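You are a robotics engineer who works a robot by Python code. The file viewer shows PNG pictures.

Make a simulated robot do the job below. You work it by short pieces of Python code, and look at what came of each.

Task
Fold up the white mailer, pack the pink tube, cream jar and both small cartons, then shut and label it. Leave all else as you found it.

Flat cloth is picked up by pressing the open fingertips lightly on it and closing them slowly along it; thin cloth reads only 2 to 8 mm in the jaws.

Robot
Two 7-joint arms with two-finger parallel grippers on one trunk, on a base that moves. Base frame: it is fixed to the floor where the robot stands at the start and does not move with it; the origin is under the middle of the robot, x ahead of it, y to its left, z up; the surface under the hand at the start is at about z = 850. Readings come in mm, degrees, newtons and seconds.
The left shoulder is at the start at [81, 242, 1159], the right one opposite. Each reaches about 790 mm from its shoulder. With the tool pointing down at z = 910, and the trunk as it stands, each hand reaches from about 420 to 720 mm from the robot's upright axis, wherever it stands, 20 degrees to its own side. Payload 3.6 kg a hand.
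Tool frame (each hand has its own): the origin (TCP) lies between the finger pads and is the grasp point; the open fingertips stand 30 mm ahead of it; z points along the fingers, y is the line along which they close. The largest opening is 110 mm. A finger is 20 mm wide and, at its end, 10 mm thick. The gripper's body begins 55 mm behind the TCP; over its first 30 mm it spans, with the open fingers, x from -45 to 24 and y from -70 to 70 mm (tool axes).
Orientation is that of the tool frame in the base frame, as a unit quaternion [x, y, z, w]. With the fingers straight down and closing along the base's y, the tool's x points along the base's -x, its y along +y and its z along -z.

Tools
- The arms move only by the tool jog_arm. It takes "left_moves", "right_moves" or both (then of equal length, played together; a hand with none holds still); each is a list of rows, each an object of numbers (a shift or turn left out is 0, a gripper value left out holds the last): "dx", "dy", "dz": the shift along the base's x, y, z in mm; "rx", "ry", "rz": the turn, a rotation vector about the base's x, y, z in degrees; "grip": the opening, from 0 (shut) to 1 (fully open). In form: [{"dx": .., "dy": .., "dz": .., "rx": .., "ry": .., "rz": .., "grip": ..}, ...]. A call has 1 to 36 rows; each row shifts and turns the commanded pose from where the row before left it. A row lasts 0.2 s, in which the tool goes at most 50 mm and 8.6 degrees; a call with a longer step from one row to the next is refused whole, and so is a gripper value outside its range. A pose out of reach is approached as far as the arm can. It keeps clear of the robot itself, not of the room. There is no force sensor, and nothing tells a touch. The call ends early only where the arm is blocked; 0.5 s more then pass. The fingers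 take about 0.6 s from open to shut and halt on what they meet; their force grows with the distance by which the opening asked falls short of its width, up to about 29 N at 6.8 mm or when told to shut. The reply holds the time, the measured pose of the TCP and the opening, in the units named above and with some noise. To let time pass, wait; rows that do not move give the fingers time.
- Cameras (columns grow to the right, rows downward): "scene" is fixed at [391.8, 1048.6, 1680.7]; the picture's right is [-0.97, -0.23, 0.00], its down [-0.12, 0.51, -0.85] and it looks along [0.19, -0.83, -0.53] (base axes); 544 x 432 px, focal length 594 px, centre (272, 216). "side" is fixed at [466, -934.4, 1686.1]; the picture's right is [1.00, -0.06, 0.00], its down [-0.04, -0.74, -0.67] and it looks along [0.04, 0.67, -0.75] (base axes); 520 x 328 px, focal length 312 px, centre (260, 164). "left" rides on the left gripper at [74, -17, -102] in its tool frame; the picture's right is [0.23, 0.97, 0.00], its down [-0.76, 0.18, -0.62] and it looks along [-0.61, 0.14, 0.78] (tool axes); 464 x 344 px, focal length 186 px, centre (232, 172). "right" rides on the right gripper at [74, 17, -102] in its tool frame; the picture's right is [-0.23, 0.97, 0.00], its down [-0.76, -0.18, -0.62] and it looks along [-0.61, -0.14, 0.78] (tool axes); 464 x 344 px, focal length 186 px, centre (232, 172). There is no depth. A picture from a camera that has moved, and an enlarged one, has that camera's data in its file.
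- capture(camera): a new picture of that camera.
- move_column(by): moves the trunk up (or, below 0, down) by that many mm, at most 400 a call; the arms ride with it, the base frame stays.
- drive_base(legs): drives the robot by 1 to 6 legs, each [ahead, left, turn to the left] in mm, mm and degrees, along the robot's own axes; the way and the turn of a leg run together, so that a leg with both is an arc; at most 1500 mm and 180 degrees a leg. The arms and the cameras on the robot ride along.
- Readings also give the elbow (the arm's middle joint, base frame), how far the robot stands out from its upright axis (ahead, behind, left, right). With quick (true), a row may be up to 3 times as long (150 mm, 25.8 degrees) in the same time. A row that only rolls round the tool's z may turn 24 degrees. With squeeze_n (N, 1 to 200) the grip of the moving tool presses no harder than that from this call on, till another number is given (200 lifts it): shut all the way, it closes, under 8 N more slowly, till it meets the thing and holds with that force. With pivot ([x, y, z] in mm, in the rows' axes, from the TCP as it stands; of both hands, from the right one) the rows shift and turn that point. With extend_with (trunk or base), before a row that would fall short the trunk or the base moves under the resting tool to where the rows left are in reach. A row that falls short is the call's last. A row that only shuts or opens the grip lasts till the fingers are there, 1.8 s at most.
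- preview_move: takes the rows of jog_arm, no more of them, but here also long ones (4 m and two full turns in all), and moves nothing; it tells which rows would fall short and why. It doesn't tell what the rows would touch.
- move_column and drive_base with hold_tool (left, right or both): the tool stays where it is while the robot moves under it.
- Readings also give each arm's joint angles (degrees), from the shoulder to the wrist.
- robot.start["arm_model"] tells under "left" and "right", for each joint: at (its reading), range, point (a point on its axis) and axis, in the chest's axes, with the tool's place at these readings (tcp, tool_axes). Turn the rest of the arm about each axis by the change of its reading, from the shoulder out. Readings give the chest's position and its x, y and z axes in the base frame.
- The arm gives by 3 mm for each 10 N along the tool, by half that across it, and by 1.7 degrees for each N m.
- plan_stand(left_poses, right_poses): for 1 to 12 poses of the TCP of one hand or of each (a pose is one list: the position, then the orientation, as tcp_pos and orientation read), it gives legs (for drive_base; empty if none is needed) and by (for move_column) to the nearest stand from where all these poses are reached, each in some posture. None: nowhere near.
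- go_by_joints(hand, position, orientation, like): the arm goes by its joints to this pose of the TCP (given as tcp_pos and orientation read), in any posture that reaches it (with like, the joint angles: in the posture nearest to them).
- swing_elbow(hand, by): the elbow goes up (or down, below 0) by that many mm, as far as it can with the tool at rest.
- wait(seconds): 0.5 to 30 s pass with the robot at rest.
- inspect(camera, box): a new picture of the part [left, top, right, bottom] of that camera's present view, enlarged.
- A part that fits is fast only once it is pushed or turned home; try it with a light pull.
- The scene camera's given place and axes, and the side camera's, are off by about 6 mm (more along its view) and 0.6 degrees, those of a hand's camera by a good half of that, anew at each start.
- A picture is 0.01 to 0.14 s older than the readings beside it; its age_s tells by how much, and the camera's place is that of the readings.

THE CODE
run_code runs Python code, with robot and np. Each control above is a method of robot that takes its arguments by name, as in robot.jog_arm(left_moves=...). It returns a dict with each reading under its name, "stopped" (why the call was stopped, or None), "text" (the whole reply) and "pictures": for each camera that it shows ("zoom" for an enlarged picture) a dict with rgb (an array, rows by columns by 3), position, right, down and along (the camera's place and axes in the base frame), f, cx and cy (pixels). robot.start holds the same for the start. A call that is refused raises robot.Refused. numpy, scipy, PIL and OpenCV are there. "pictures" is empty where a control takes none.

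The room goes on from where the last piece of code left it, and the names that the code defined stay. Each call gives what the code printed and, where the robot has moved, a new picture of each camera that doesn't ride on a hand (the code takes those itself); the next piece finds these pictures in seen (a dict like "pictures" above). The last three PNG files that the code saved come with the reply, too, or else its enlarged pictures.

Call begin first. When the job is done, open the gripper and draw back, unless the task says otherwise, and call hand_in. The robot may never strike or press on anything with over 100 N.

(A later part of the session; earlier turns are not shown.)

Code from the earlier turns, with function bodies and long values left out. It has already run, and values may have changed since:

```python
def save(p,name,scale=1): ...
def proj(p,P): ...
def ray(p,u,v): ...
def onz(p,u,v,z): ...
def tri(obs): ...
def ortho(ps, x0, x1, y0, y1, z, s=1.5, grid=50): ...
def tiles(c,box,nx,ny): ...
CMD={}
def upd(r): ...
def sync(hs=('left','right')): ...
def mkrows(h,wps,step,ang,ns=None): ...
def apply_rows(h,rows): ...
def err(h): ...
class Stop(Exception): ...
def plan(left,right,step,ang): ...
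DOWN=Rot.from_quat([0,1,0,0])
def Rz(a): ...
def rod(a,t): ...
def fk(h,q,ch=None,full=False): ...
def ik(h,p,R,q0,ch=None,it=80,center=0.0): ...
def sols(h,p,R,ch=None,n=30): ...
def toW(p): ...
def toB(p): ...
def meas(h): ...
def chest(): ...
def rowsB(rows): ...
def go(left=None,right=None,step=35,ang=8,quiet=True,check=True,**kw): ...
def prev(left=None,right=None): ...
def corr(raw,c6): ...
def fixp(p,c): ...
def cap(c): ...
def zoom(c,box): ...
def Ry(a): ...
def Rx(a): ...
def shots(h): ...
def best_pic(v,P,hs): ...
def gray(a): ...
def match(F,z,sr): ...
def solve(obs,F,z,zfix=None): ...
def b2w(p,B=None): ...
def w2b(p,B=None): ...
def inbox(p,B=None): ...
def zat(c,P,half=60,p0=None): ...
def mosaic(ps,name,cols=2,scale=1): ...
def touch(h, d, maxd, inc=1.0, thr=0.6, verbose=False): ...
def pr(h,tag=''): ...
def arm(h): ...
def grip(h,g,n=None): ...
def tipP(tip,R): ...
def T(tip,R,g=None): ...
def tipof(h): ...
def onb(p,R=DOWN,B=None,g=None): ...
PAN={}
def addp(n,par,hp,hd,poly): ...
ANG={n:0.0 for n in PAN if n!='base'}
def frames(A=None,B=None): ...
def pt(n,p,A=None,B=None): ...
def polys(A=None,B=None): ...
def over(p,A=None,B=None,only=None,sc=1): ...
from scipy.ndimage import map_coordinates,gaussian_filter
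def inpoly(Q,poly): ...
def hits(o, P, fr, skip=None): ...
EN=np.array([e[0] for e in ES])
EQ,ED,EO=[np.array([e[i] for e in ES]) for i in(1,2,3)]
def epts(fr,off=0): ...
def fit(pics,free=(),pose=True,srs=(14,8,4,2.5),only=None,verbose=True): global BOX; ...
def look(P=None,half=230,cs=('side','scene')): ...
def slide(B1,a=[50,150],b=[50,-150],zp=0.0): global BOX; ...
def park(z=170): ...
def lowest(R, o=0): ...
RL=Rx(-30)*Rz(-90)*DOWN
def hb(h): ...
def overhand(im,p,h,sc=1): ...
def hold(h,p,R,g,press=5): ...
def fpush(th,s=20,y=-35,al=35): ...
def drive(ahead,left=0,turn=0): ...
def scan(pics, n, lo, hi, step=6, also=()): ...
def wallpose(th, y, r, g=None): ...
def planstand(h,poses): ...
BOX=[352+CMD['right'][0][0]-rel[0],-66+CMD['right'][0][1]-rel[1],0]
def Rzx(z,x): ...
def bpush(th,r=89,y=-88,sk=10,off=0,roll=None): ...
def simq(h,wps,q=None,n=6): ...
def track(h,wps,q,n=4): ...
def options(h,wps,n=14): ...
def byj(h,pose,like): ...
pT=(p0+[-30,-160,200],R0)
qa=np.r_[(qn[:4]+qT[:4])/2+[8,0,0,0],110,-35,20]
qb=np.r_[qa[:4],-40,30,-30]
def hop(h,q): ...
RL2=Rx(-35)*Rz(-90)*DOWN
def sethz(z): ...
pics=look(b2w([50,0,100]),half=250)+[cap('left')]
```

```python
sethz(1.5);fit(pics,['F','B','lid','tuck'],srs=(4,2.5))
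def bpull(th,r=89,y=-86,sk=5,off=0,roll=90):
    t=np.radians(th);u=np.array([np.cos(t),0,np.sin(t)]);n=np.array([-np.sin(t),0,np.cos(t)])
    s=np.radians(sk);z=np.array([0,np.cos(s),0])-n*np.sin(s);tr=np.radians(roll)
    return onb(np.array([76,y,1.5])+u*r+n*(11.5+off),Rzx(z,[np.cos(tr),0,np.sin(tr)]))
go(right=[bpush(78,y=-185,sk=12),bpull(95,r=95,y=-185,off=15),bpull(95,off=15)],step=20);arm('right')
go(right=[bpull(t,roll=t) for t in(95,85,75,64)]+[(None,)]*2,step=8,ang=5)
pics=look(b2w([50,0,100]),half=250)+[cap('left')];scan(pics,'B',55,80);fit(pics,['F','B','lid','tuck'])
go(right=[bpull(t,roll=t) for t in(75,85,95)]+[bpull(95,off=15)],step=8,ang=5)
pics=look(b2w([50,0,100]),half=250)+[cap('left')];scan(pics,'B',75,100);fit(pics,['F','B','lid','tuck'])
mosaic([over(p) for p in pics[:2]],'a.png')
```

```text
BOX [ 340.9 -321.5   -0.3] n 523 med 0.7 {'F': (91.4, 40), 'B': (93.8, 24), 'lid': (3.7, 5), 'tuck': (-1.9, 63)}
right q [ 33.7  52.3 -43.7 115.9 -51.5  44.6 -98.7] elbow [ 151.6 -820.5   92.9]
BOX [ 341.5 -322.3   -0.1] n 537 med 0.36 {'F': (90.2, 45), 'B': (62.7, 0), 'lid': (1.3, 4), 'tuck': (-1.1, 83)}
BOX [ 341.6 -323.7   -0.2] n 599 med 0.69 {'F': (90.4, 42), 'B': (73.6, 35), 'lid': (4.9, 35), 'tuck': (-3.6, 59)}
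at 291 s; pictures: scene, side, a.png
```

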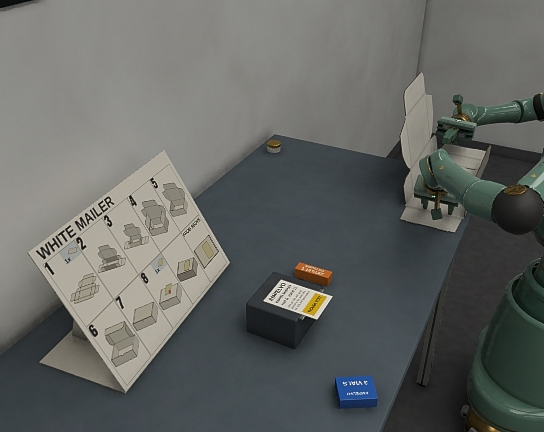

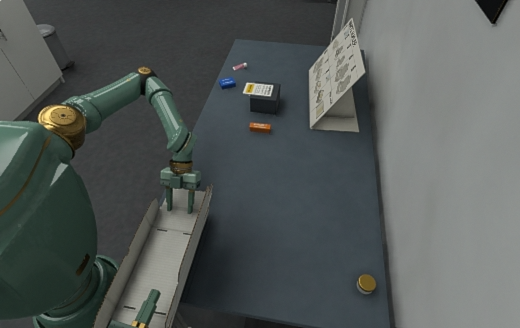

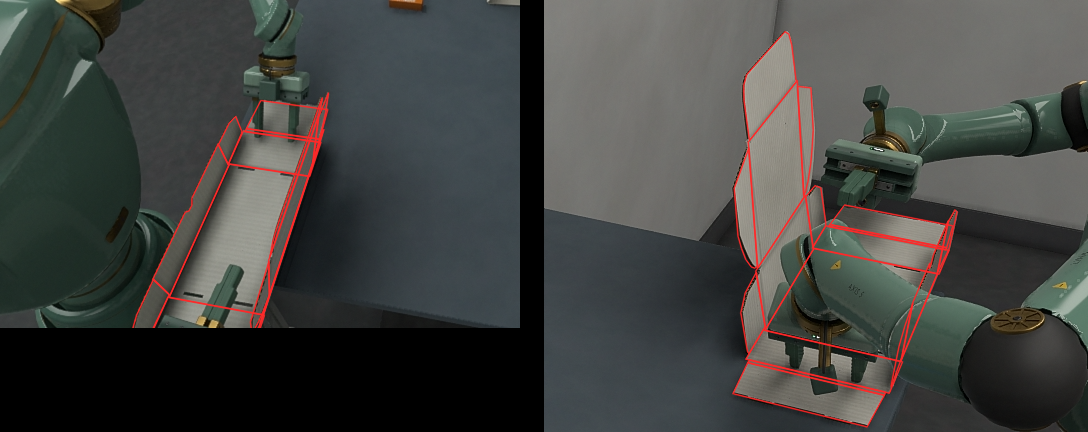

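```python
go(right=[bpull(95,r=95,y=-185,off=15),bpush(72,y=-185,r=95,sk=12,off=5),bpush(72,y=-86,sk=12,off=5)],step=20)
go(right=[bpush(t,y=-86,sk=12) for t in(80,90,102)]+[(None,)]*2+[bpush(t,y=-86,sk=12) for t in(90,76)],step=8,ang=5)
pics=look(b2w([50,0,100]),half=250)+[cap('left')];ANG['lid']=2;ANG['tuck']=0;scan(pics,'B',75,100);fit(pics,['F','B','lid','tuck'])
mosaic([over(p) for p in pics[:2]],'a.png')
```

```text
BOX [ 341.3 -321.9   -0.2] n 552 med 0.56 {'F': (90.8, 36), 'B': (90.1, 24), 'lid': (1.7, 4), 'tuck': (-1.4, 68)}
at 299 s; pictures: scene, side, a.png
```

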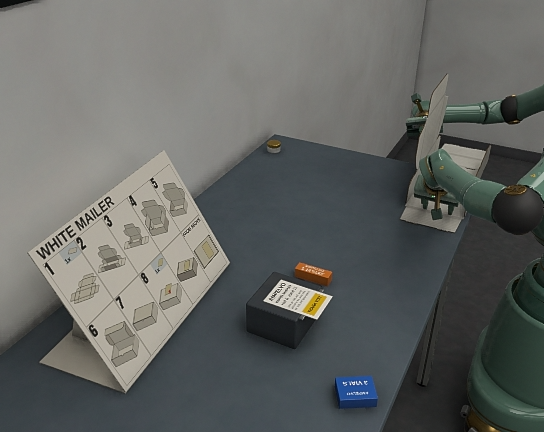

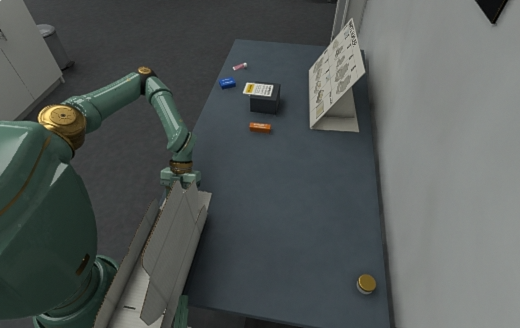

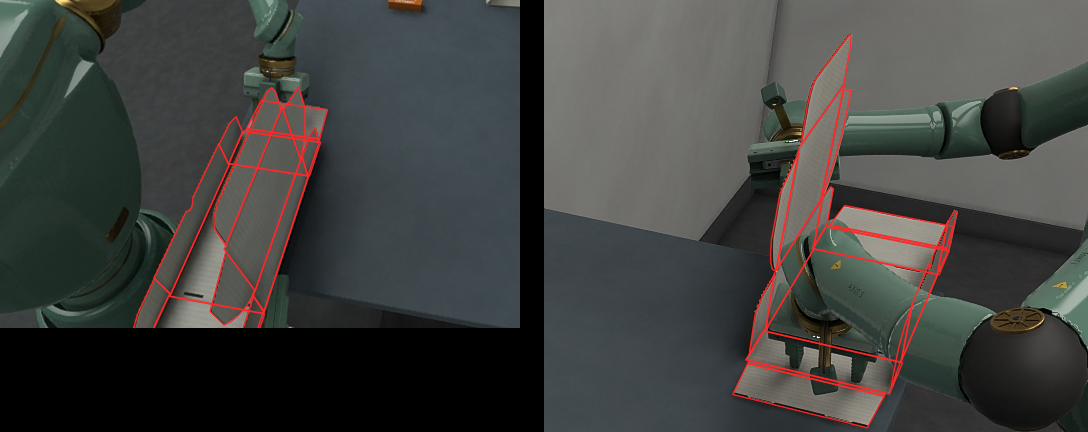

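```python
go(right=[bpush(76,y=-240,sk=12),pT],step=25);arm('right')
for q in(qb,qa): hop('right',q)
go(right=[T([420,-650,200],Rz(30)*DOWN),T([330,-620,160],DOWN)]);arm('right')
go(left=[onb([-15,200,50],RL2),onb([-20,230,130],Rz(-45)*DOWN,g=0.4)])
upd(robot.move_column(by=80));sync();print(chest()[0],CMD['left'][0],CMD['right'][0])
pics=look(b2w([30,0,100]),half=250)+[cap('left')];fit(pics,['F','B','lid','tuck'])
mosaic([over(p) for p in pics[:2]],'a.png')
```

```text
right q [ 61.1  59.2 -53.5  82.2 -34.1  88.2 -31.3] elbow [ 199.4 -841.7  173.3]
right q [ 98.6  66.  -71.5  96.3 -37.8  29.6 -32. ] elbow [ 204.  -859.5  282.1]
right q [102.6  66.4 -76.2  96.7 111.1 -32.2  19.2] elbow [ 203.9 -860.2  288. ]
right q [ 134.6   67.1 -106.3  131.4  146.5 -113.2  100.1] elbow [ 175.9 -861.6  356.6]
[   4.4 -345.   368.5] [324.4 -92.1 237.7] [ 332.9 -619.9  269.6]
BOX [ 340.5 -320.5   -0.1] n 645 med 0.57 {'F': (90.4, 82), 'B': (89.8, 32), 'lid': (1.9, 7), 'tuck': (-2.3, 66)}
at 316 s; pictures: scene, side, a.png
```

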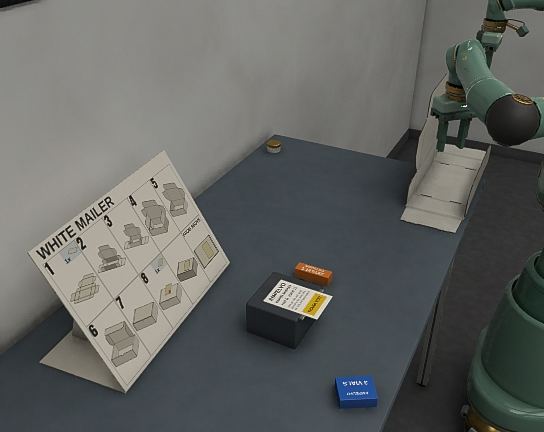

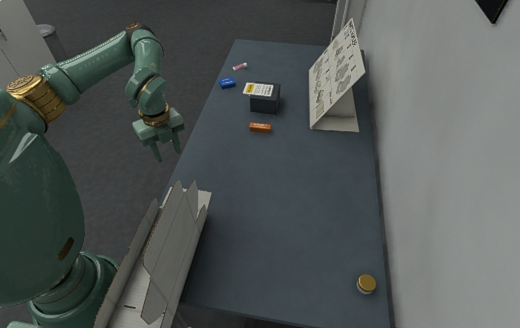

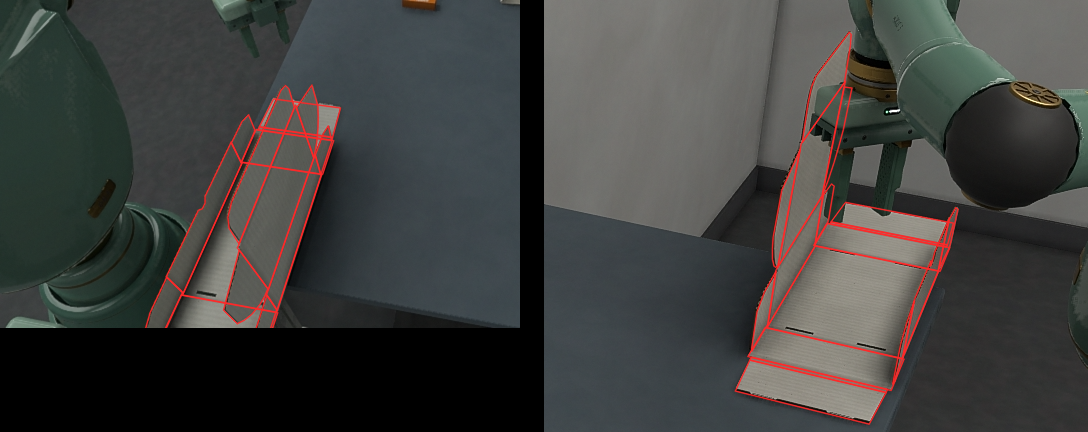

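```python
drive(-50)
RWL=Rz(-90)*DOWN;RWR=Rz(90)*DOWN
go(left=[onb([-76,120,130],RWL,g=0.35),onb([-76,25,100],RWL)]);go(left=[onb([-76,25,27],RWL)],step=15)
print(grip('left',0,200))
rel=CMD['left'][0].copy()
drive(-15,250)
BOX=[BOX[0]+CMD['left'][0][0]-rel[0],BOX[1]+CMD['left'][0][1]-rel[1],BOX[2]]
grip('left',0.35);go(left=[onb([-76,25,100],RWL),onb([-60,200,130],RWL)])
pics=look(b2w([30,0,100]),half=250)+[cap('left'),cap('right')];fit(pics,['F','B','lid','tuck','eFL','eFR','eBL','eBR'])
mosaic([over(p) for p in pics[:2]],'a.png')
```

```text
robot [ -89.9 -347.4] -0.3000000000000007 chest [ -45.8 -344.6  369.7]
2.6
robot [-105.   -97.1] -0.09999999999999964 chest [-62.8 -94.9 368.4]
BOX [325.4 -71.8   0.3] n 755 med 0.43 {'F': (89.7, 101), 'B': (88.1, 33), 'lid': (1.2, 6), 'tuck': (-1.2, 77), 'eFL': (-0.8, 29), 'eFR': (1.6, 23), 'eBL': (-1.5, 37), 'eBR': (-0.9, 31)}
at 328 s; pictures: scene, side, a.png
```

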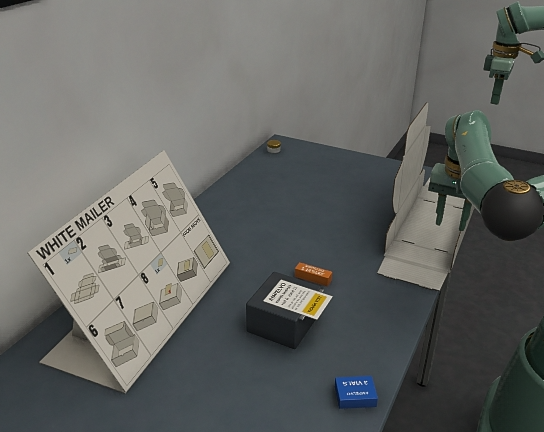

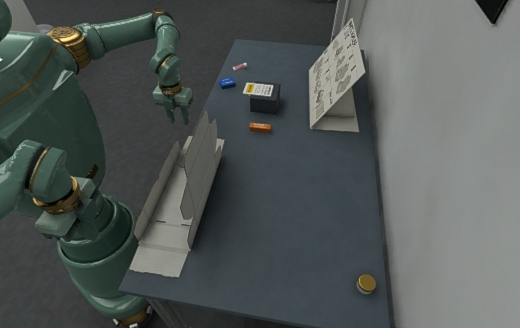

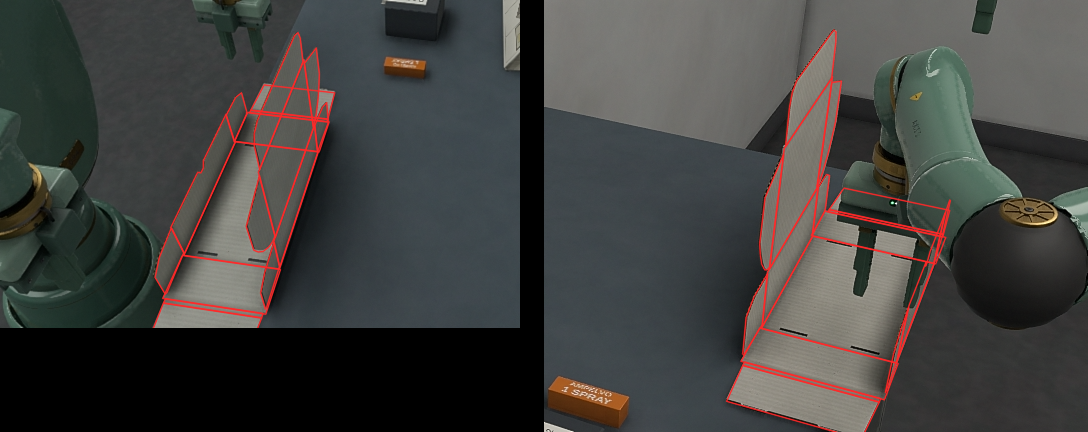

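```python
for n in('eFL','eFR','eBL','eBR','lid','tuck'): ANG[n]=0
ANG['lid']=1
def boxpts(b,d=5):
    g=[np.linspace(b[2*i],b[2*i+1],max(2,int((b[2*i+1]-b[2*i])/d)+1)) for i in range(3)]
    P=np.stack(np.meshgrid(*g),-1).reshape(-1,3)
    return P[np.any([(P[:,i]==b[2*i])|(P[:,i]==b[2*i+1]) for i in range(3)],0)]
def handboxes(h,o):
    o=o/2;s=1 if h=='right' else -1
    return dict(f1=[(-10,10,o,o+10,2,30),(-10,10,o,o+14,-55,2)],f2=[(-10,10,-o-10,-o,2,30),(-10,10,-o-14,-o,-55,2)],
      body=[(-24,24,-58,58,-120,-55),(-45,-24,-22,22,-120,-65),(-44,44,-44,44,-160,-120),(-58,58,-58,58,-235,-160)],cam=[(60,100,s*17-20,s*17+20,-130,-92),(40,95,s*10-12,s*10+12,-150,-125)])
def fingerpts(o=0,which=('f1','f2')): return np.vstack([boxpts(b,3) for k in which for b in handboxes('left',o)[k]])
def touchpose(n,A,ab,R,side=-1,off=0,o=0,which=('f1','f2'),g=None):
    # R in box axes; fingertip near flat point ab of panel n, just touching its outer (-1) or inner (+1) face
    Rp,t=frames(A)[n];Rw=Rz(BOX[2])*R;N=Rp[:,2]*side
    FP=fingerpts(o,which);c=np.array([0,FP[:,1].min()/2+FP[:,1].max()/2,30])
    tcp=Rp@np.array([ab[0],ab[1],1.5])+t-Rw.apply(c)+N*10
    for it in range(2):
        Q=(Rw.apply(FP)+tcp-t)@Rp;m=inpoly(Q,PAN[n][3])
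        tcp=tcp+N*(1.5+off-((Q[m,2]-1.5)*side).min())
    return (tcp,Rw,g)
PS={}
for n,v in PAN.items():
    lo,hi=v[3].min(0),v[3].max(0);G=np.stack(np.meshgrid(np.arange(lo[0],hi[0],8),np.arange(lo[1],hi[1],8),[1.5]),-1).reshape(-1,3)
    PS[n]=np.vstack([G[inpoly(G,v[3])],v[3],EQ[EN==n]])
def clear(h,pose,A=None,o=0,skip=(),B=None):
    fr=frames(A,B);out={}
    for k,bs in handboxes(h,o).items():
        best=(1e9,'')
        for n,(R,t) in fr.items():
            if k[0]=='f' and n in skip: continue
            Q=pose[1].inv().apply(PS[n]@R.T+t-pose[0])
            for b in bs:
                lo,hi=np.array(b[::2]),np.array(b[1::2]);e=np.maximum(lo-Q,Q-hi)
                d=(np.linalg.norm(np.maximum(e,0),axis=1)+np.minimum(e.max(1),0)).min()-1.5
                best=min(best,(int(round(d)),n))
        out[k]=best
    out['zmin']=int(min((pose[1].apply(boxpts(b,500))+pose[0])[:,2].min() for k in('body','cam') for b in handboxes(h,o)[k]))
    return out
def lean(s,out,front=0): return Ry(-front)*Rx(-s*out)*Rz(-90*s)*DOWN
def earpose(n,phi,off=0,r=52,zt=24):
    s=1 if n[2]=='L' else -1
    if n[1]=='F': R=lean(s,np.interp(phi,[0,90,140],[10,10,5]),0);x=-76-zt
    else: R=lean(s,np.interp(phi,[0,45,90,140],[42,42,32,15]),np.interp(phi,[0,45,90,140],[0,0,14,24]));x=76+zt
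    return touchpose(n,{n:phi},(x,s*(115+r)),R,-1,off)
for n in('eFL','eBL'):
    for phi in(0,30,60,90,115,140):
        p=earpose(n,phi);print(n,phi,w2b(p[0]+p[1].apply([0,0,30])),clear('left',p,{n:phi},0,[n]))
print(clear('right',onb([-5,-70,8],lean(-1,30)),o=50,skip=['base']))
```

```text
eFL 0 [-91.8 167.   25.4] {'f1': (21, 'oL'), 'f2': (25, 'oL'), 'body': (41, 'eFL'), 'cam': (98, 'eFL'), 'zmin': 104}
eFL 30 [-64.2 168.2  25.6] {'f1': (21, 'oL'), 'f2': (21, 'oL'), 'body': (43, 'eFL'), 'cam': (106, 'eFL'), 'zmin': 105}
eFL 60 [-38.6 154.   25.7] {'f1': (21, 'oL'), 'f2': (21, 'oL'), 'body': (43, 'eFL'), 'cam': (114, 'eFL'), 'zmin': 105}
eFL 90 [-24.1 126.3  25.7] {'f1': (21, 'oL'), 'f2': (21, 'oL'), 'body': (37, 'F'), 'cam': (103, 'fL'), 'zmin': 105}
eFL 115 [-22.8 106.4  25.7] {'f1': (22, 'base'), 'f2': (22, 'base'), 'body': (34, 'F'), 'cam': (92, 'F'), 'zmin': 106}
eFL 140 [-29.7  86.1  25.7] {'f1': (22, 'base'), 'f2': (22, 'base'), 'body': (32, 'F'), 'cam': (78, 'F'), 'zmin': 108}
eBL 0 [ 93.4 167.   24.9] {'f1': (21, 'oL'), 'f2': (16, 'oL'), 'body': (28, 'fL'), 'cam': (70, 'iL'), 'zmin': 48}
eBL 30 [ 63.  167.1  26. ] {'f1': (16, 'oL'), 'f2': (16, 'oL'), 'body': (28, 'fL'), 'cam': (70, 'iL'), 'zmin': 49}
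eBL 60 [ 38.6 152.8  26.8] {'f1': (18, 'oL'), 'f2': (17, 'oL'), 'body': (25, 'fL'), 'cam': (65, 'iL'), 'zmin': 56}
eBL 90 [ 24.8 125.   27.2] {'f1': (19, 'oL'), 'f2': (17, 'oL'), 'body': (15, 'fL'), 'cam': (65, 'iL'), 'zmin': 67}
eBL 115 [ 24.2 104.9  27.3] {'f1': (21, 'base'), 'f2': (18, 'base'), 'body': (21, 'fL'), 'cam': (58, 'eFL'), 'zmin': 73}
eBL 140 [32.9 84.  27. ] {'f1': (22, 'base'), 'f2': (18, 'base'), 'body': (21, 'F'), 'cam': (49, 'eFL'), 'zmin': 72}
{'f1': (31, 'F'), 'f2': (34, 'oR'), 'body': (12, 'eFR'), 'cam': (39, 'eFR'), 'zmin': 63}
at 328 s; pictures: none, as the robot has not moved
```

```python
def pre(p,d): return (p[0]+np.array(d,float),p[1],None)
go(right=[T([280,-330,170],Rz(60)*DOWN,0.45),onb([-5,-130,110],lean(-1,30))])
go(right=[onb([-5,-70,22],lean(-1,30))]);go(right=[onb([-5,-70,3+5-6],lean(-1,30)),(None,)],step=6);pr('right')
def foldear(n,h,top):
    p=earpose(n,0,8);go(**{h:[pre(p,[0,0,85])[:2]+(0,)]});go(**{h:[p]},step=25)
    ph=list(np.arange(0,top,15))+[top]
    go(**{h:[earpose(n,a) for a in ph]+[(None,)]*2},step=10,ang=5)
    ANG[n]=top;pics=look(b2w([0,0,60]),half=200)+[cap('left'),cap('right')];scan(pics,n,top-25,top+5);fit(pics,['F','B',n])
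    go(**{h:[earpose(n,a) for a in(120,100,80,65)]},step=12,ang=5)
    pics=look(b2w([0,0,60]),half=200)+[cap('left'),cap('right')];scan(pics,n,65,115);fit(pics,['F','B',n])
    return pics
pics=foldear('eFL','left',135)
mosaic([over(p) for p in pics],'a.png')
```

```text
cmd [ 320.8 -156.8   28. ] meas [ 320.9 -158.6   34.2] err [ 0.1 -1.8  6.2] [ 0.4 -0.1 -0. ] open 49.1 chest [-62.5 -95.7 368.1]
BOX [329.8 -84.3  -0.7] n 168 med 0.73 {'F': (98.1, 28), 'B': (86.9, 5), 'eFL': (120.3, 11)}
BOX [327.7 -85.4  -1.8] n 131 med 0.76 {'F': (100.2, 19), 'B': (85.9, 6), 'eFL': (106.5, 11)}
at 343 s; pictures: scene, side, a.png
```

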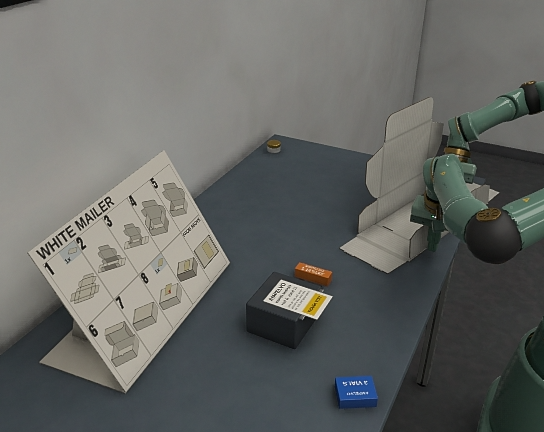

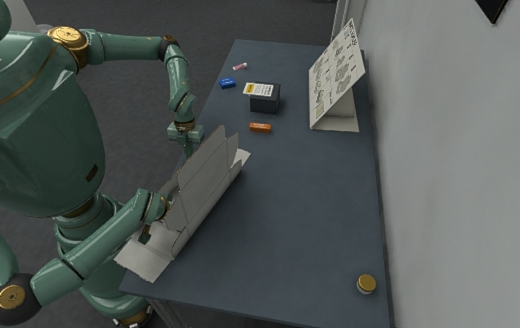

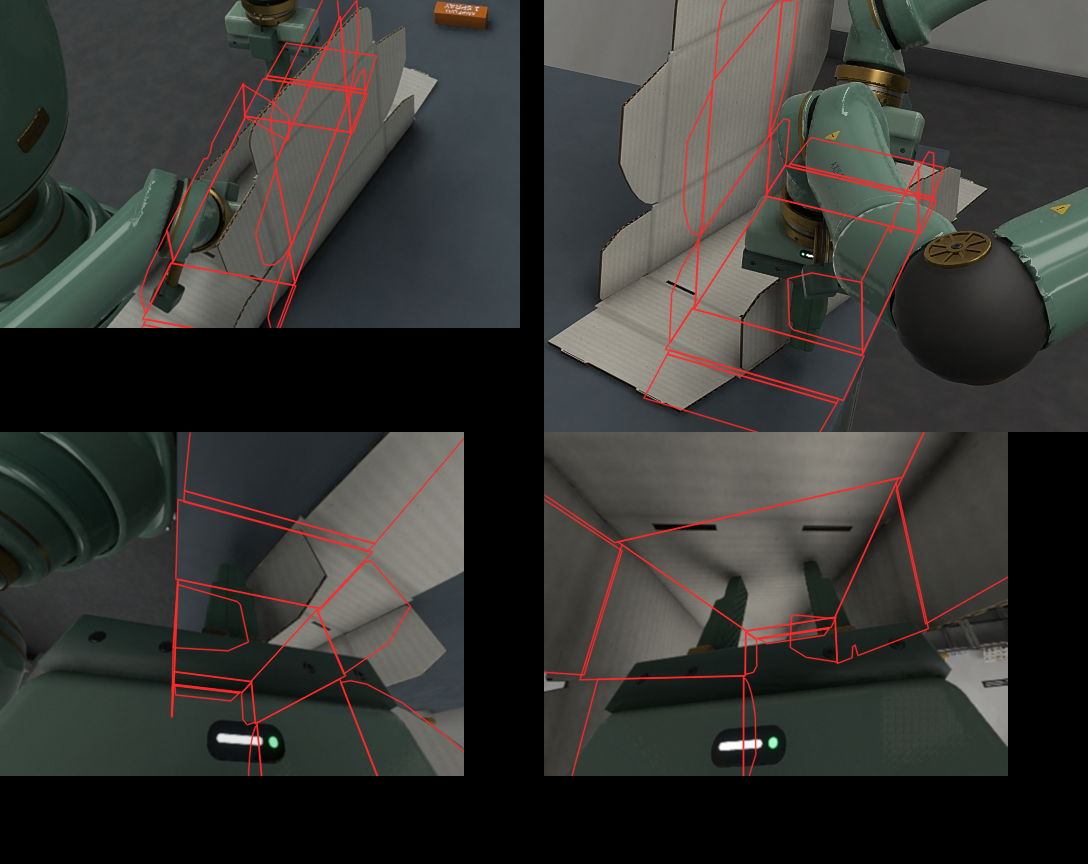

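```python
def support(pics,A,B,G=None,names=None):
    fr=frames(A,B);P,D,O,N=epts(fr);tot=0
    m=np.ones(len(P),bool) if names is None else np.isin(EN,names)
    for p,g in zip(pics,G):
        Pm=P[m];o=p['position']
        ok=((Pm-o)@p['along']>20)&(hits(o,Pm-O[m]*1.5,fr,EN[m])>0.99)&(hits(o,Pm+O[m]*4,fr,EN[m])>1.02)
        uv=proj(p,Pm);t=proj(p,Pm+D[m])-uv;t/=np.linalg.norm(t,axis=1)[:,None]+1e-9;nn=np.c_[t[:,1],-t[:,0]]
        h,w=g.shape;ok&=(uv.min(1)>4)&(uv[:,0]<w-4)&(uv[:,1]<h-4)
        S=lambda d:map_coordinates(g,[(uv+nn*d-.5)[:,1],(uv+nn*d-.5)[:,0]],order=1)
        tot+=np.minimum(abs(S(3)-S(-3)),25)[ok].sum()
    return tot
ANG.update(F=90,B=88,eFL=25,lid=1)
sp=pics[1]
c1=onz(sp,548-544,344,3);c2=onz(sp,683-544,409,3);print(c1,c2)
d=c1-c2;yaw=np.degrees(np.arctan2(d[1],d[0]));c=(c1+c2)/2-Rz(yaw).apply([0,269,0]);BOX=[c[0],c[1],yaw];print(BOX)
scan(pics,'eFL',0,80);fit(pics,['F','B','lid','eFL','eFR','eBL','eBR'])
mosaic([over(p) for p in pics],'a.png')
```

```text
[506.  145.1   3. ] [372.5 183.3   3. ]
[np.float64(365.28577018189407), np.float64(-94.42233393399619), np.float64(-15.952465193002151)]
BOX [353.3 -89.1 -18.7] n 452 med 0.58 {'F': (99.5, 15), 'B': (86.9, 1), 'lid': (0.9, 5), 'eFL': (0.8, 25), 'eFR': (-2.0, 13), 'eBL': (-1.3, 33), 'eBR': (-23.1, 3)}
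at 343 s; pictures: a.png
```

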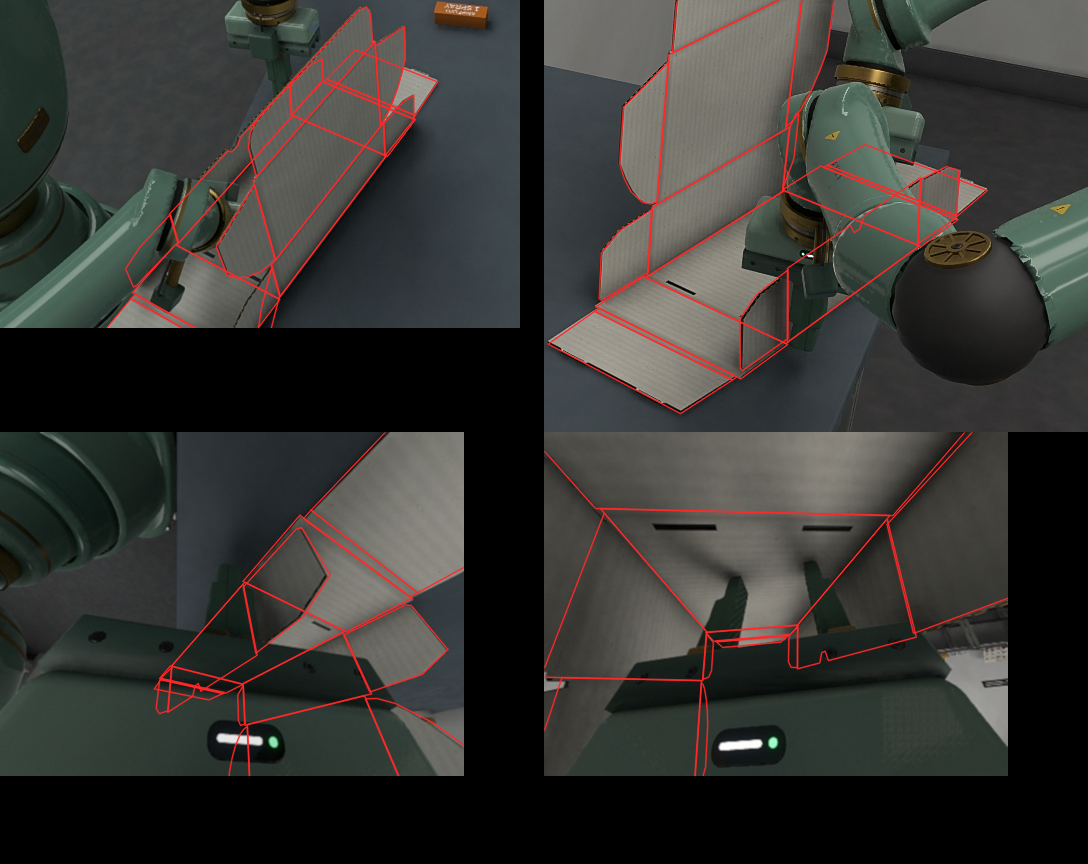

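```python
go(left=[(CMD['left'][0]+[-30,12,0],),(CMD['left'][0]+[-30,40,110],)],right=[(CMD['right'][0]+[0,-3,15],),(CMD['right'][0]+[-10,-50,110],)],step=20)
ANG.update(eBR=0,eFL=0,eFR=0,eBL=0,F=92)
def allpics(P=None,half=230): return look(b2w([0,0,70]) if P is None else P,half=half)+[cap('left'),cap('right')]
pics=allpics();fit(pics,['F','B','lid','eFL','eFR','eBL','eBR'])
def gripF(h,y=0,out=25,zt=22):
    s=1 if h=='left' else -1;R=lean(s,out);up=-R.apply([0,0,1])
    go(**{h:[onb(np.array([-76,y,zt])+up*100,R,g=0.4)]});go(**{h:[onb([-76,y,zt],R)]},step=20)
    go(**{h:[(None,None,0.25),(None,None,0.1)]});print('grip',grip(h,0,200))
    global HOLD;HOLD=(h,[-76,y,zt],R)
def moveBox(B1,step=12):
    global BOX
    h,p,R=HOLD;Bs=[list(np.array(BOX)+(np.array(B1)-BOX)*t) for t in np.linspace(0,1,5)[1:]]
    go(**{h:[onb(p,R,B) for B in Bs]},step=step,ang=3);BOX=list(B1)
gripF('right',10,30);moveBox([340,-80,0])
pics=allpics();fit(pics,['F','B','lid','eFL','eFR','eBL','eBR'])
mosaic([over(p) for p in pics[:2]]+[zat('scene',b2w([-76,150,5]),30),zat('left',b2w([-76,150,5]),50)],'a.png')
```

```text
BOX [352.8 -88.6 -19. ] n 703 med 0.78 {'F': (96.9, 58), 'B': (87.2, 4), 'lid': (0.3, 7), 'eFL': (0.0, 26), 'eFR': (0.7, 12), 'eBL': (-1.0, 26), 'eBR': (-1.6, 21)}
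grip 2.8
BOX [341.1 -81.5  -0.2] n 650 med 0.47 {'F': (89.8, 68), 'B': (85.0, 33), 'lid': (0.9, 4), 'eFL': (0.7, 37), 'eFR': (-0.6, 9), 'eBL': (-1.2, 32), 'eBR': (-1.1, 18)}
at 351 s; pictures: scene, side, a.png
```

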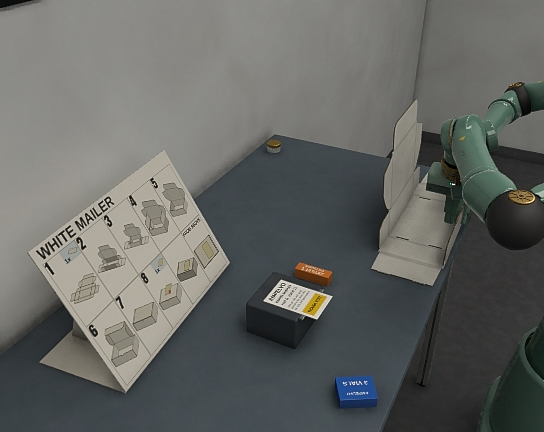

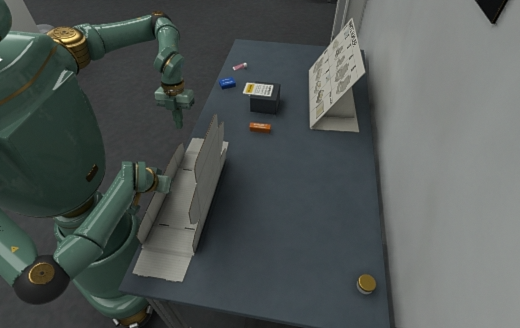

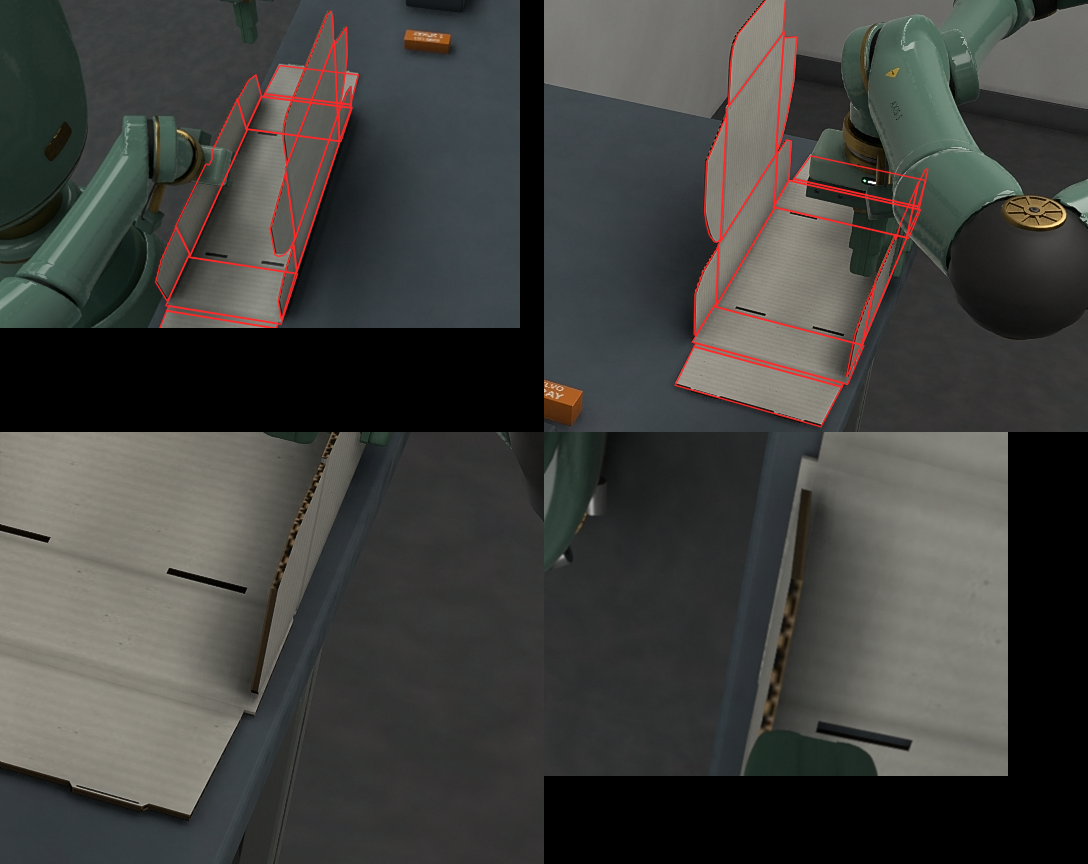

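```python
for n in('eFL','eFR','eBL','eBR'): ANG[n]=0
n='eFL';p=earpose(n,0,8);go(left=[pre(p,[0,0,85])]);go(left=[p],step=25)
go(left=[earpose(n,a) for a in(0,15,30,45,60)],step=10,ang=5);pr('left');pr('right')
pics=allpics();scan(pics,n,0,70);fit(pics,['F','B',n])
mosaic([over(p) for p in pics[1:3]],'a.png')
```

```text
cmd [303.2  77.9  55.2] meas [302.7  79.6  56.9] err [-0.5  1.7  1.7] [-0.1 -0.2 -0. ] open 0.0 chest [-62.2 -96.  367.5]
 cmd [264. -85.  48.] meas [265.2 -86.8  48.7] err [ 1.2 -1.8  0.7] [ 0.2 -0.2 -0.3] open 2.9 chest [-62.2 -96.  367.5]
BOX [341.4 -81.5  -0.6] n 567 med 0.58 {'F': (89.3, 45), 'B': (84.9, 33), 'eFL': (58.4, 31)}
at 356 s; pictures: scene, side, a.png
```

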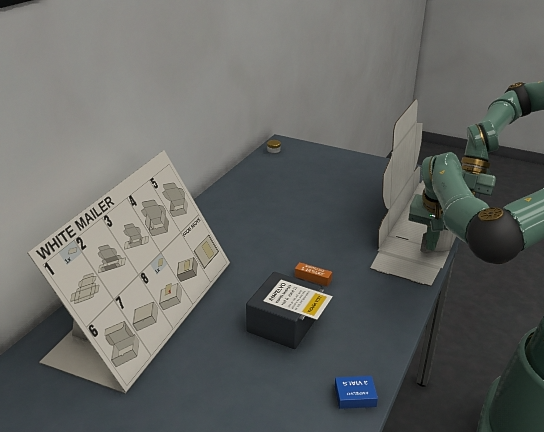

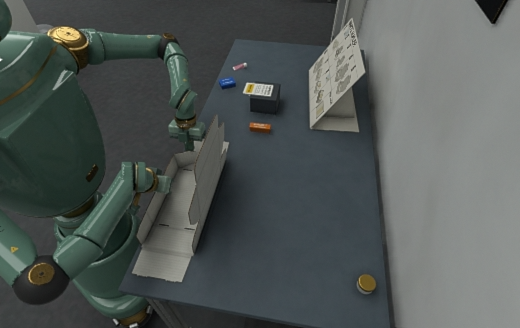

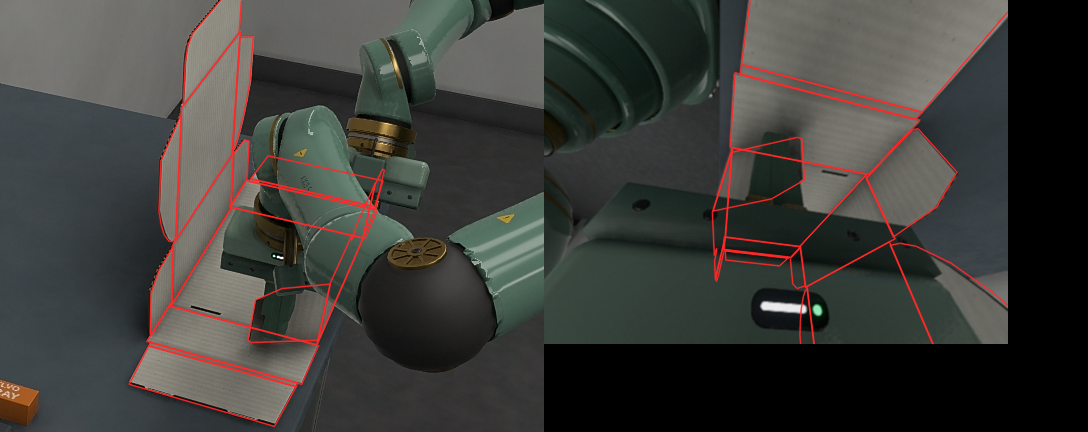

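```python
go(left=[earpose(n,a) for a in(75,90,105,120,130,140)]+[(None,)]*2,step=10,ang=5)
pics=allpics();scan(pics,n,120,145);fit(pics,['F','B',n])
go(left=[earpose(n,a) for a in(120,100,80,62)],step=12,ang=5)
pics=allpics();scan(pics,n,65,115);fit(pics,['F','B',n])
mosaic([over(p) for p in pics[1:3]],'a.png')
```

```text
BOX [341.4 -80.9  -0.2] n 524 med 0.56 {'F': (89.3, 45), 'B': (84.9, 32), 'eFL': (133.8, 16)}
BOX [341.2 -81.1  -0. ] n 554 med 0.51 {'F': (89.3, 39), 'B': (84.9, 32), 'eFL': (90.1, 19)}
at 361 s; pictures: scene, side, a.png
```

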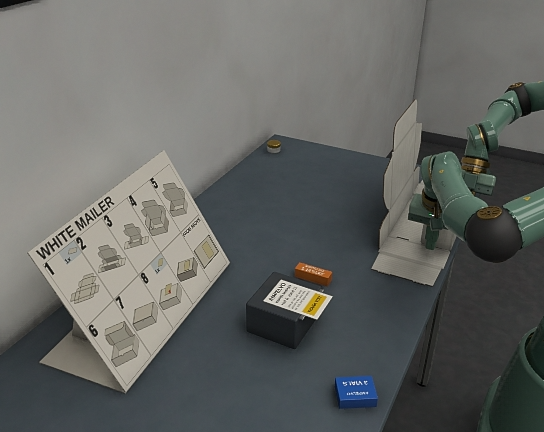

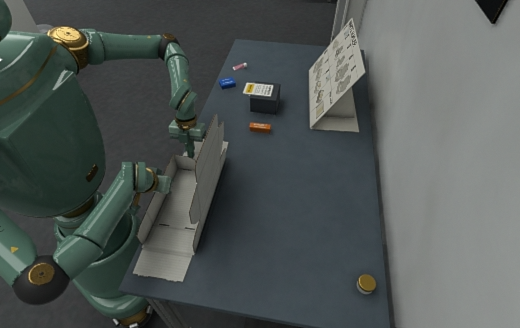

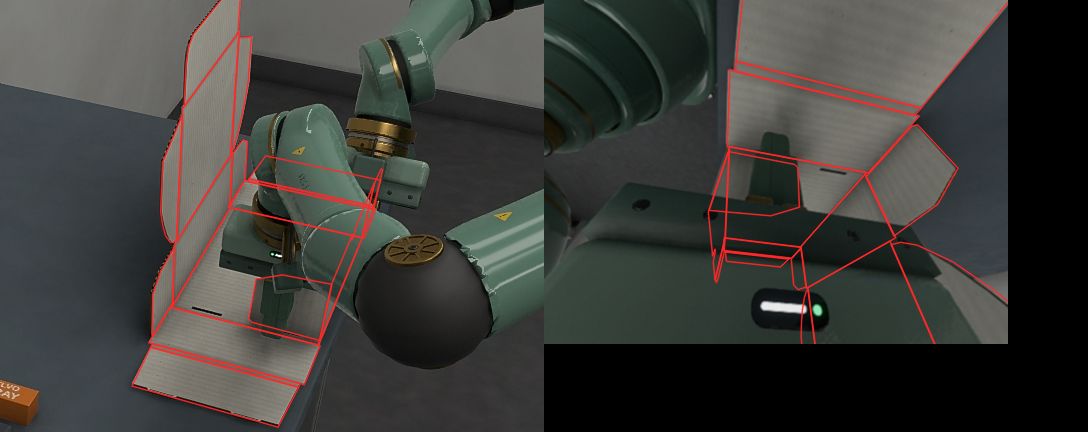

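```python
n='eBL'
for phi in(60,90,105,120,140):
    print(phi,clear('left',earpose(n,phi),{n:phi},0,[n]))
go(left=[(CMD['left'][0]+[0,25,10],),pre(earpose(n,0,8),[-110,90,30]),pre(earpose(n,0,8),[5,70,25]),earpose(n,0,8)],step=25)
go(left=[earpose(n,a) for a in(0,15,30,45,60,75,90)],step=10,ang=5);pr('left');pr('right')
pics=allpics();scan(pics,n,60,100);fit(pics,['F','B',n,'eFL'])
mosaic([over(p) for p in pics],'a.png')
```

```text
60 {'f1': (20, 'oL'), 'f2': (19, 'oL'), 'body': (24, 'fL'), 'cam': (67, 'iL'), 'zmin': 58}
90 {'f1': (22, 'oL'), 'f2': (17, 'eFL'), 'body': (20, 'fL'), 'cam': (67, 'iL'), 'zmin': 70}
105 {'f1': (19, 'eFL'), 'f2': (6, 'eFL'), 'body': (25, 'fL'), 'cam': (77, 'iL'), 'zmin': 75}
120 {'f1': (18, 'eFL'), 'f2': (4, 'eFL'), 'body': (17, 'eFL'), 'cam': (86, 'iL'), 'zmin': 75}
140 {'f1': (24, 'base'), 'f2': (12, 'eFL'), 'body': (6, 'eFL'), 'cam': (68, 'eFL'), 'zmin': 75}
 cmd [361.4  59.8  54.8] meas [361.4  59.9  54.4] err [-0.   0.1 -0.4] [0.3 0.  0. ] open 0.0 chest [-61.6 -96.  367.8]
 cmd [264. -85.  48.] meas [264.8 -86.8  48.7] err [ 0.8 -1.8  0.7] [ 0.2 -0.2 -0.1] open 2.8 chest [-61.6 -96.  367.8]
BOX [340.9 -81.   -0.1] n 367 med 0.48 {'F': (89.6, 28), 'B': (85.4, 37), 'eBL': (81.8, 12), 'eFL': (88.8, 22)}
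at 367 s; pictures: scene, side, a.png
```

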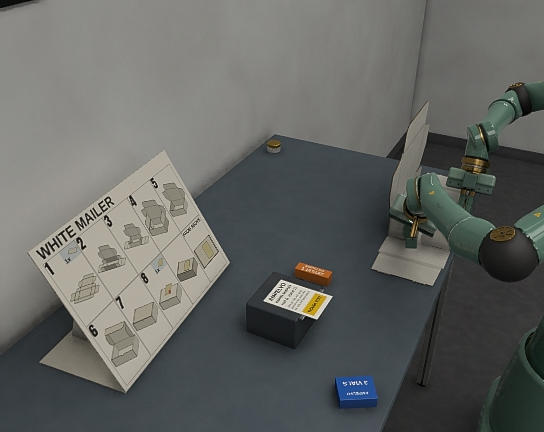

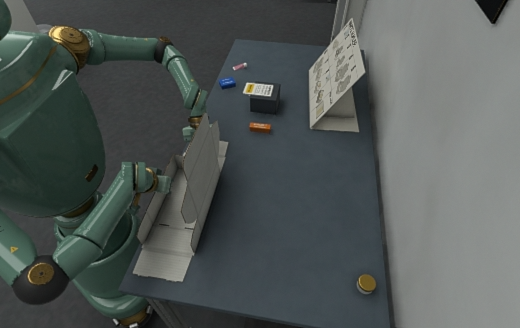

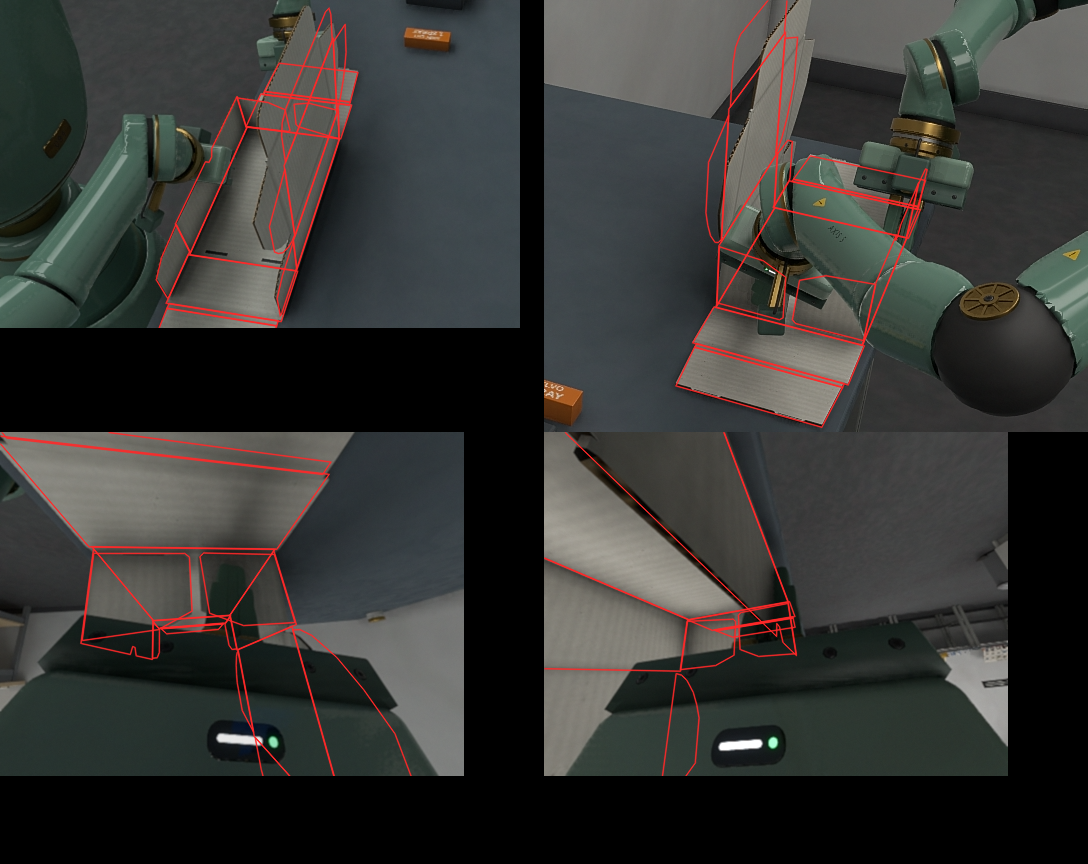

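```python
scan(pics,'B',80,100);scan(pics,n,70,100);fit(pics,['F','B',n,'eFL'])
def earpose(n,phi,off=0,r=50,zt=24):
    s=1 if n[2]=='L' else -1
    if n[1]=='F': R=lean(s,np.interp(phi,[0,90,140],[10,10,5]),0);x=-76-zt
    else:
        R=lean(s,np.interp(phi,[0,45,90,140],[42,42,32,15]),np.interp(phi,[0,45,90,140],[0,0,14,22]));x=76+np.interp(phi,[60,120],[zt,zt+8])
    return touchpose(n,{n:phi},(x,s*(115+r)),R,-1,off)
for phi in(105,120,140): print(phi,clear('left',earpose(n,phi),{n:phi},0,[n]))
go(left=[earpose(n,a) for a in(100,110,120,130,141)]+[(None,)]*2,step=10,ang=5)
pics=allpics();scan(pics,'B',75,100);scan(pics,n,115,145);fit(pics,['F','B',n]);a=over(pics[2])
go(left=[earpose(n,a) for a in(120,100,80,62)],step=12,ang=5)
pics=allpics();scan(pics,'B',75,100);scan(pics,n,65,115);fit(pics,['F','B',n,'eFL'])
mosaic([a]+[over(p) for p in pics[:3]],'a.png')
```

```text
BOX [341.1 -80.9  -0.1] n 539 med 0.5 {'F': (89.3, 30), 'B': (90.9, 44), 'eBL': (86.1, 19), 'eFL': (89.3, 23)}
105 {'f1': (18, 'eFL'), 'f2': (5, 'eFL'), 'body': (13, 'fL'), 'cam': (78, 'iL'), 'zmin': 76}
120 {'f1': (18, 'eFL'), 'f2': (4, 'eFL'), 'body': (14, 'fL'), 'cam': (82, 'fL'), 'zmin': 80}
140 {'f1': (25, 'eFL'), 'f2': (13, 'eFL'), 'body': (13, 'eFL'), 'cam': (73, 'eFL'), 'zmin': 81}
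BOX [341.1 -80.9  -0.4] n 563 med 0.48 {'F': (88.8, 32), 'B': (88.5, 51), 'eBL': (135.2, 21)}
BOX [341.  -80.3  -0.1] n 524 med 0.5 {'F': (89.8, 41), 'B': (85.2, 42), 'eBL': (89.0, 14), 'eFL': (87.7, 24)}
at 371 s; pictures: scene, side, a.png
```

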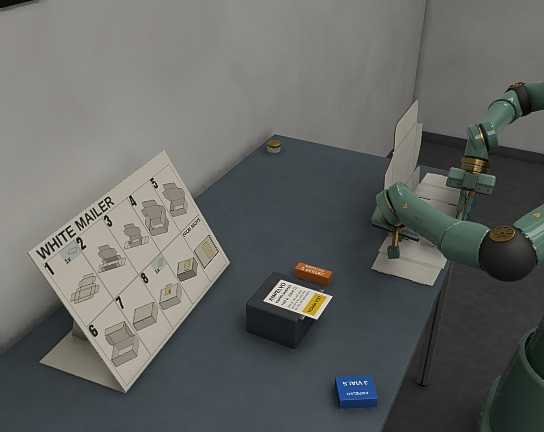

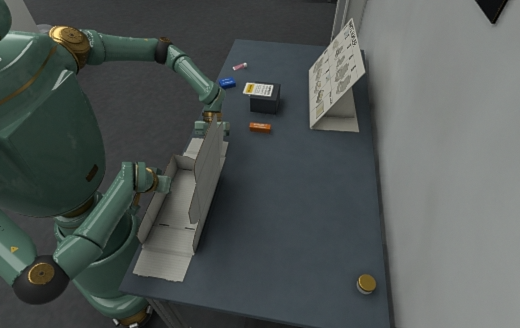

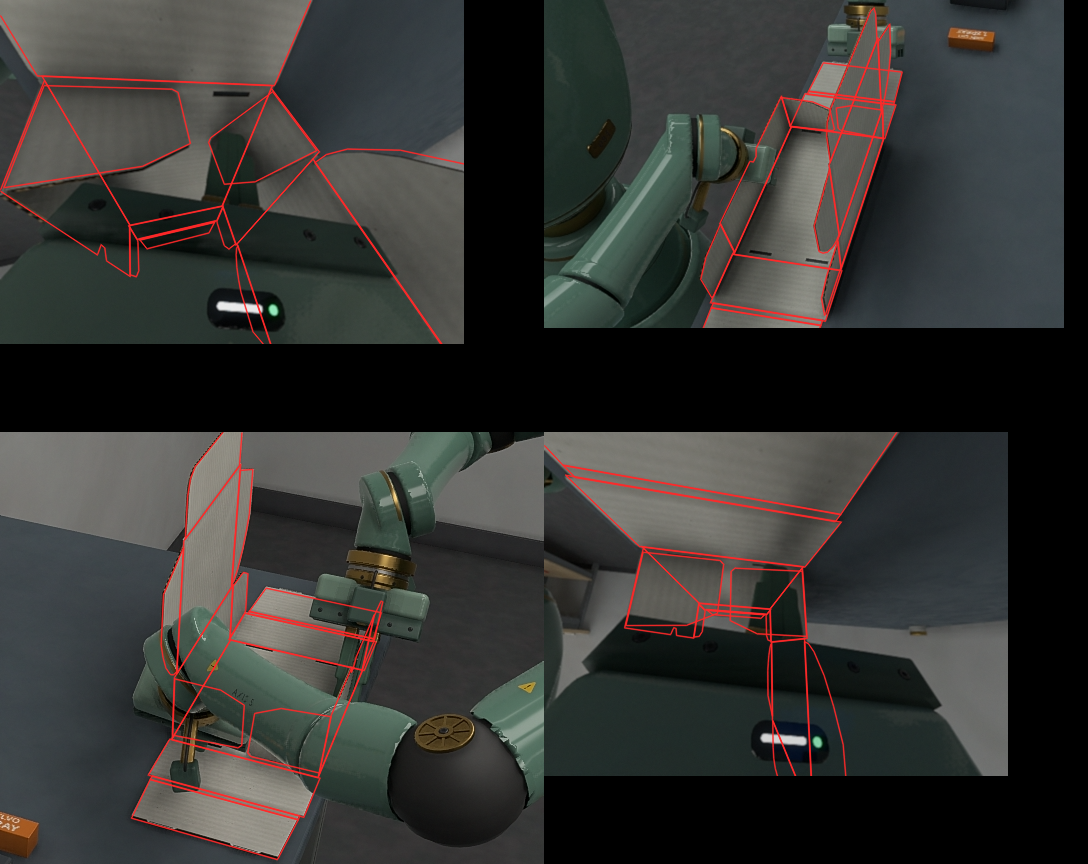

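```python
def release(h,d=100,g=0.35):
    grip(h,g);p,R=CMD[h];go(**{h:[(p-R.apply([0,0,d]),)]},step=25)
go(left=[(CMD['left'][0]+[-20,50,40],),onb([-60,220,140],lean(1,20))])
release('right');go(right=[onb([-92,-200,130],lean(-1,10),g=0)])
pics=allpics();fit(pics,['F','B','eFL','eBL'])
gripF('left',-10,30)
pics=allpics();fit(pics,['F','B','eFL','eBL'])
n='eFR';p=earpose(n,0,8);go(right=[pre(p,[0,0,85])]);go(right=[p],step=25)
go(right=[earpose(n,a) for a in(0,15,30,45,60,75,90,105,120,130,140)]+[(None,)]*2,step=10,ang=5)
pics=allpics();scan(pics,n,120,145);fit(pics,['F','B',n])
go(right=[earpose(n,a) for a in(120,100,80,62)],step=12,ang=5)
pics=allpics();scan(pics,n,65,115);fit(pics,['F','B',n])
mosaic([over(p) for p in (pics[0],pics[3])],'a.png')
```

```text
BOX [341.  -79.5  -0.1] n 777 med 0.52 {'F': (89.3, 79), 'B': (85.4, 45), 'eFL': (91.7, 31), 'eBL': (95.3, 39)}
grip 2.5
BOX [342.5 -79.8  -0.3] n 645 med 0.49 {'F': (89.6, 42), 'B': (85.4, 41), 'eFL': (88.4, 16), 'eBL': (95.2, 22)}
BOX [342.3 -80.2  -0.3] n 581 med 0.43 {'F': (87.9, 34), 'B': (85.5, 39), 'eFR': (137.5, 21)}
BOX [342.6 -80.2  -0.3] n 605 med 0.48 {'F': (88.5, 33), 'B': (85.6, 39), 'eFR': (95.4, 16)}
at 390 s; pictures: scene, side, a.png
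```

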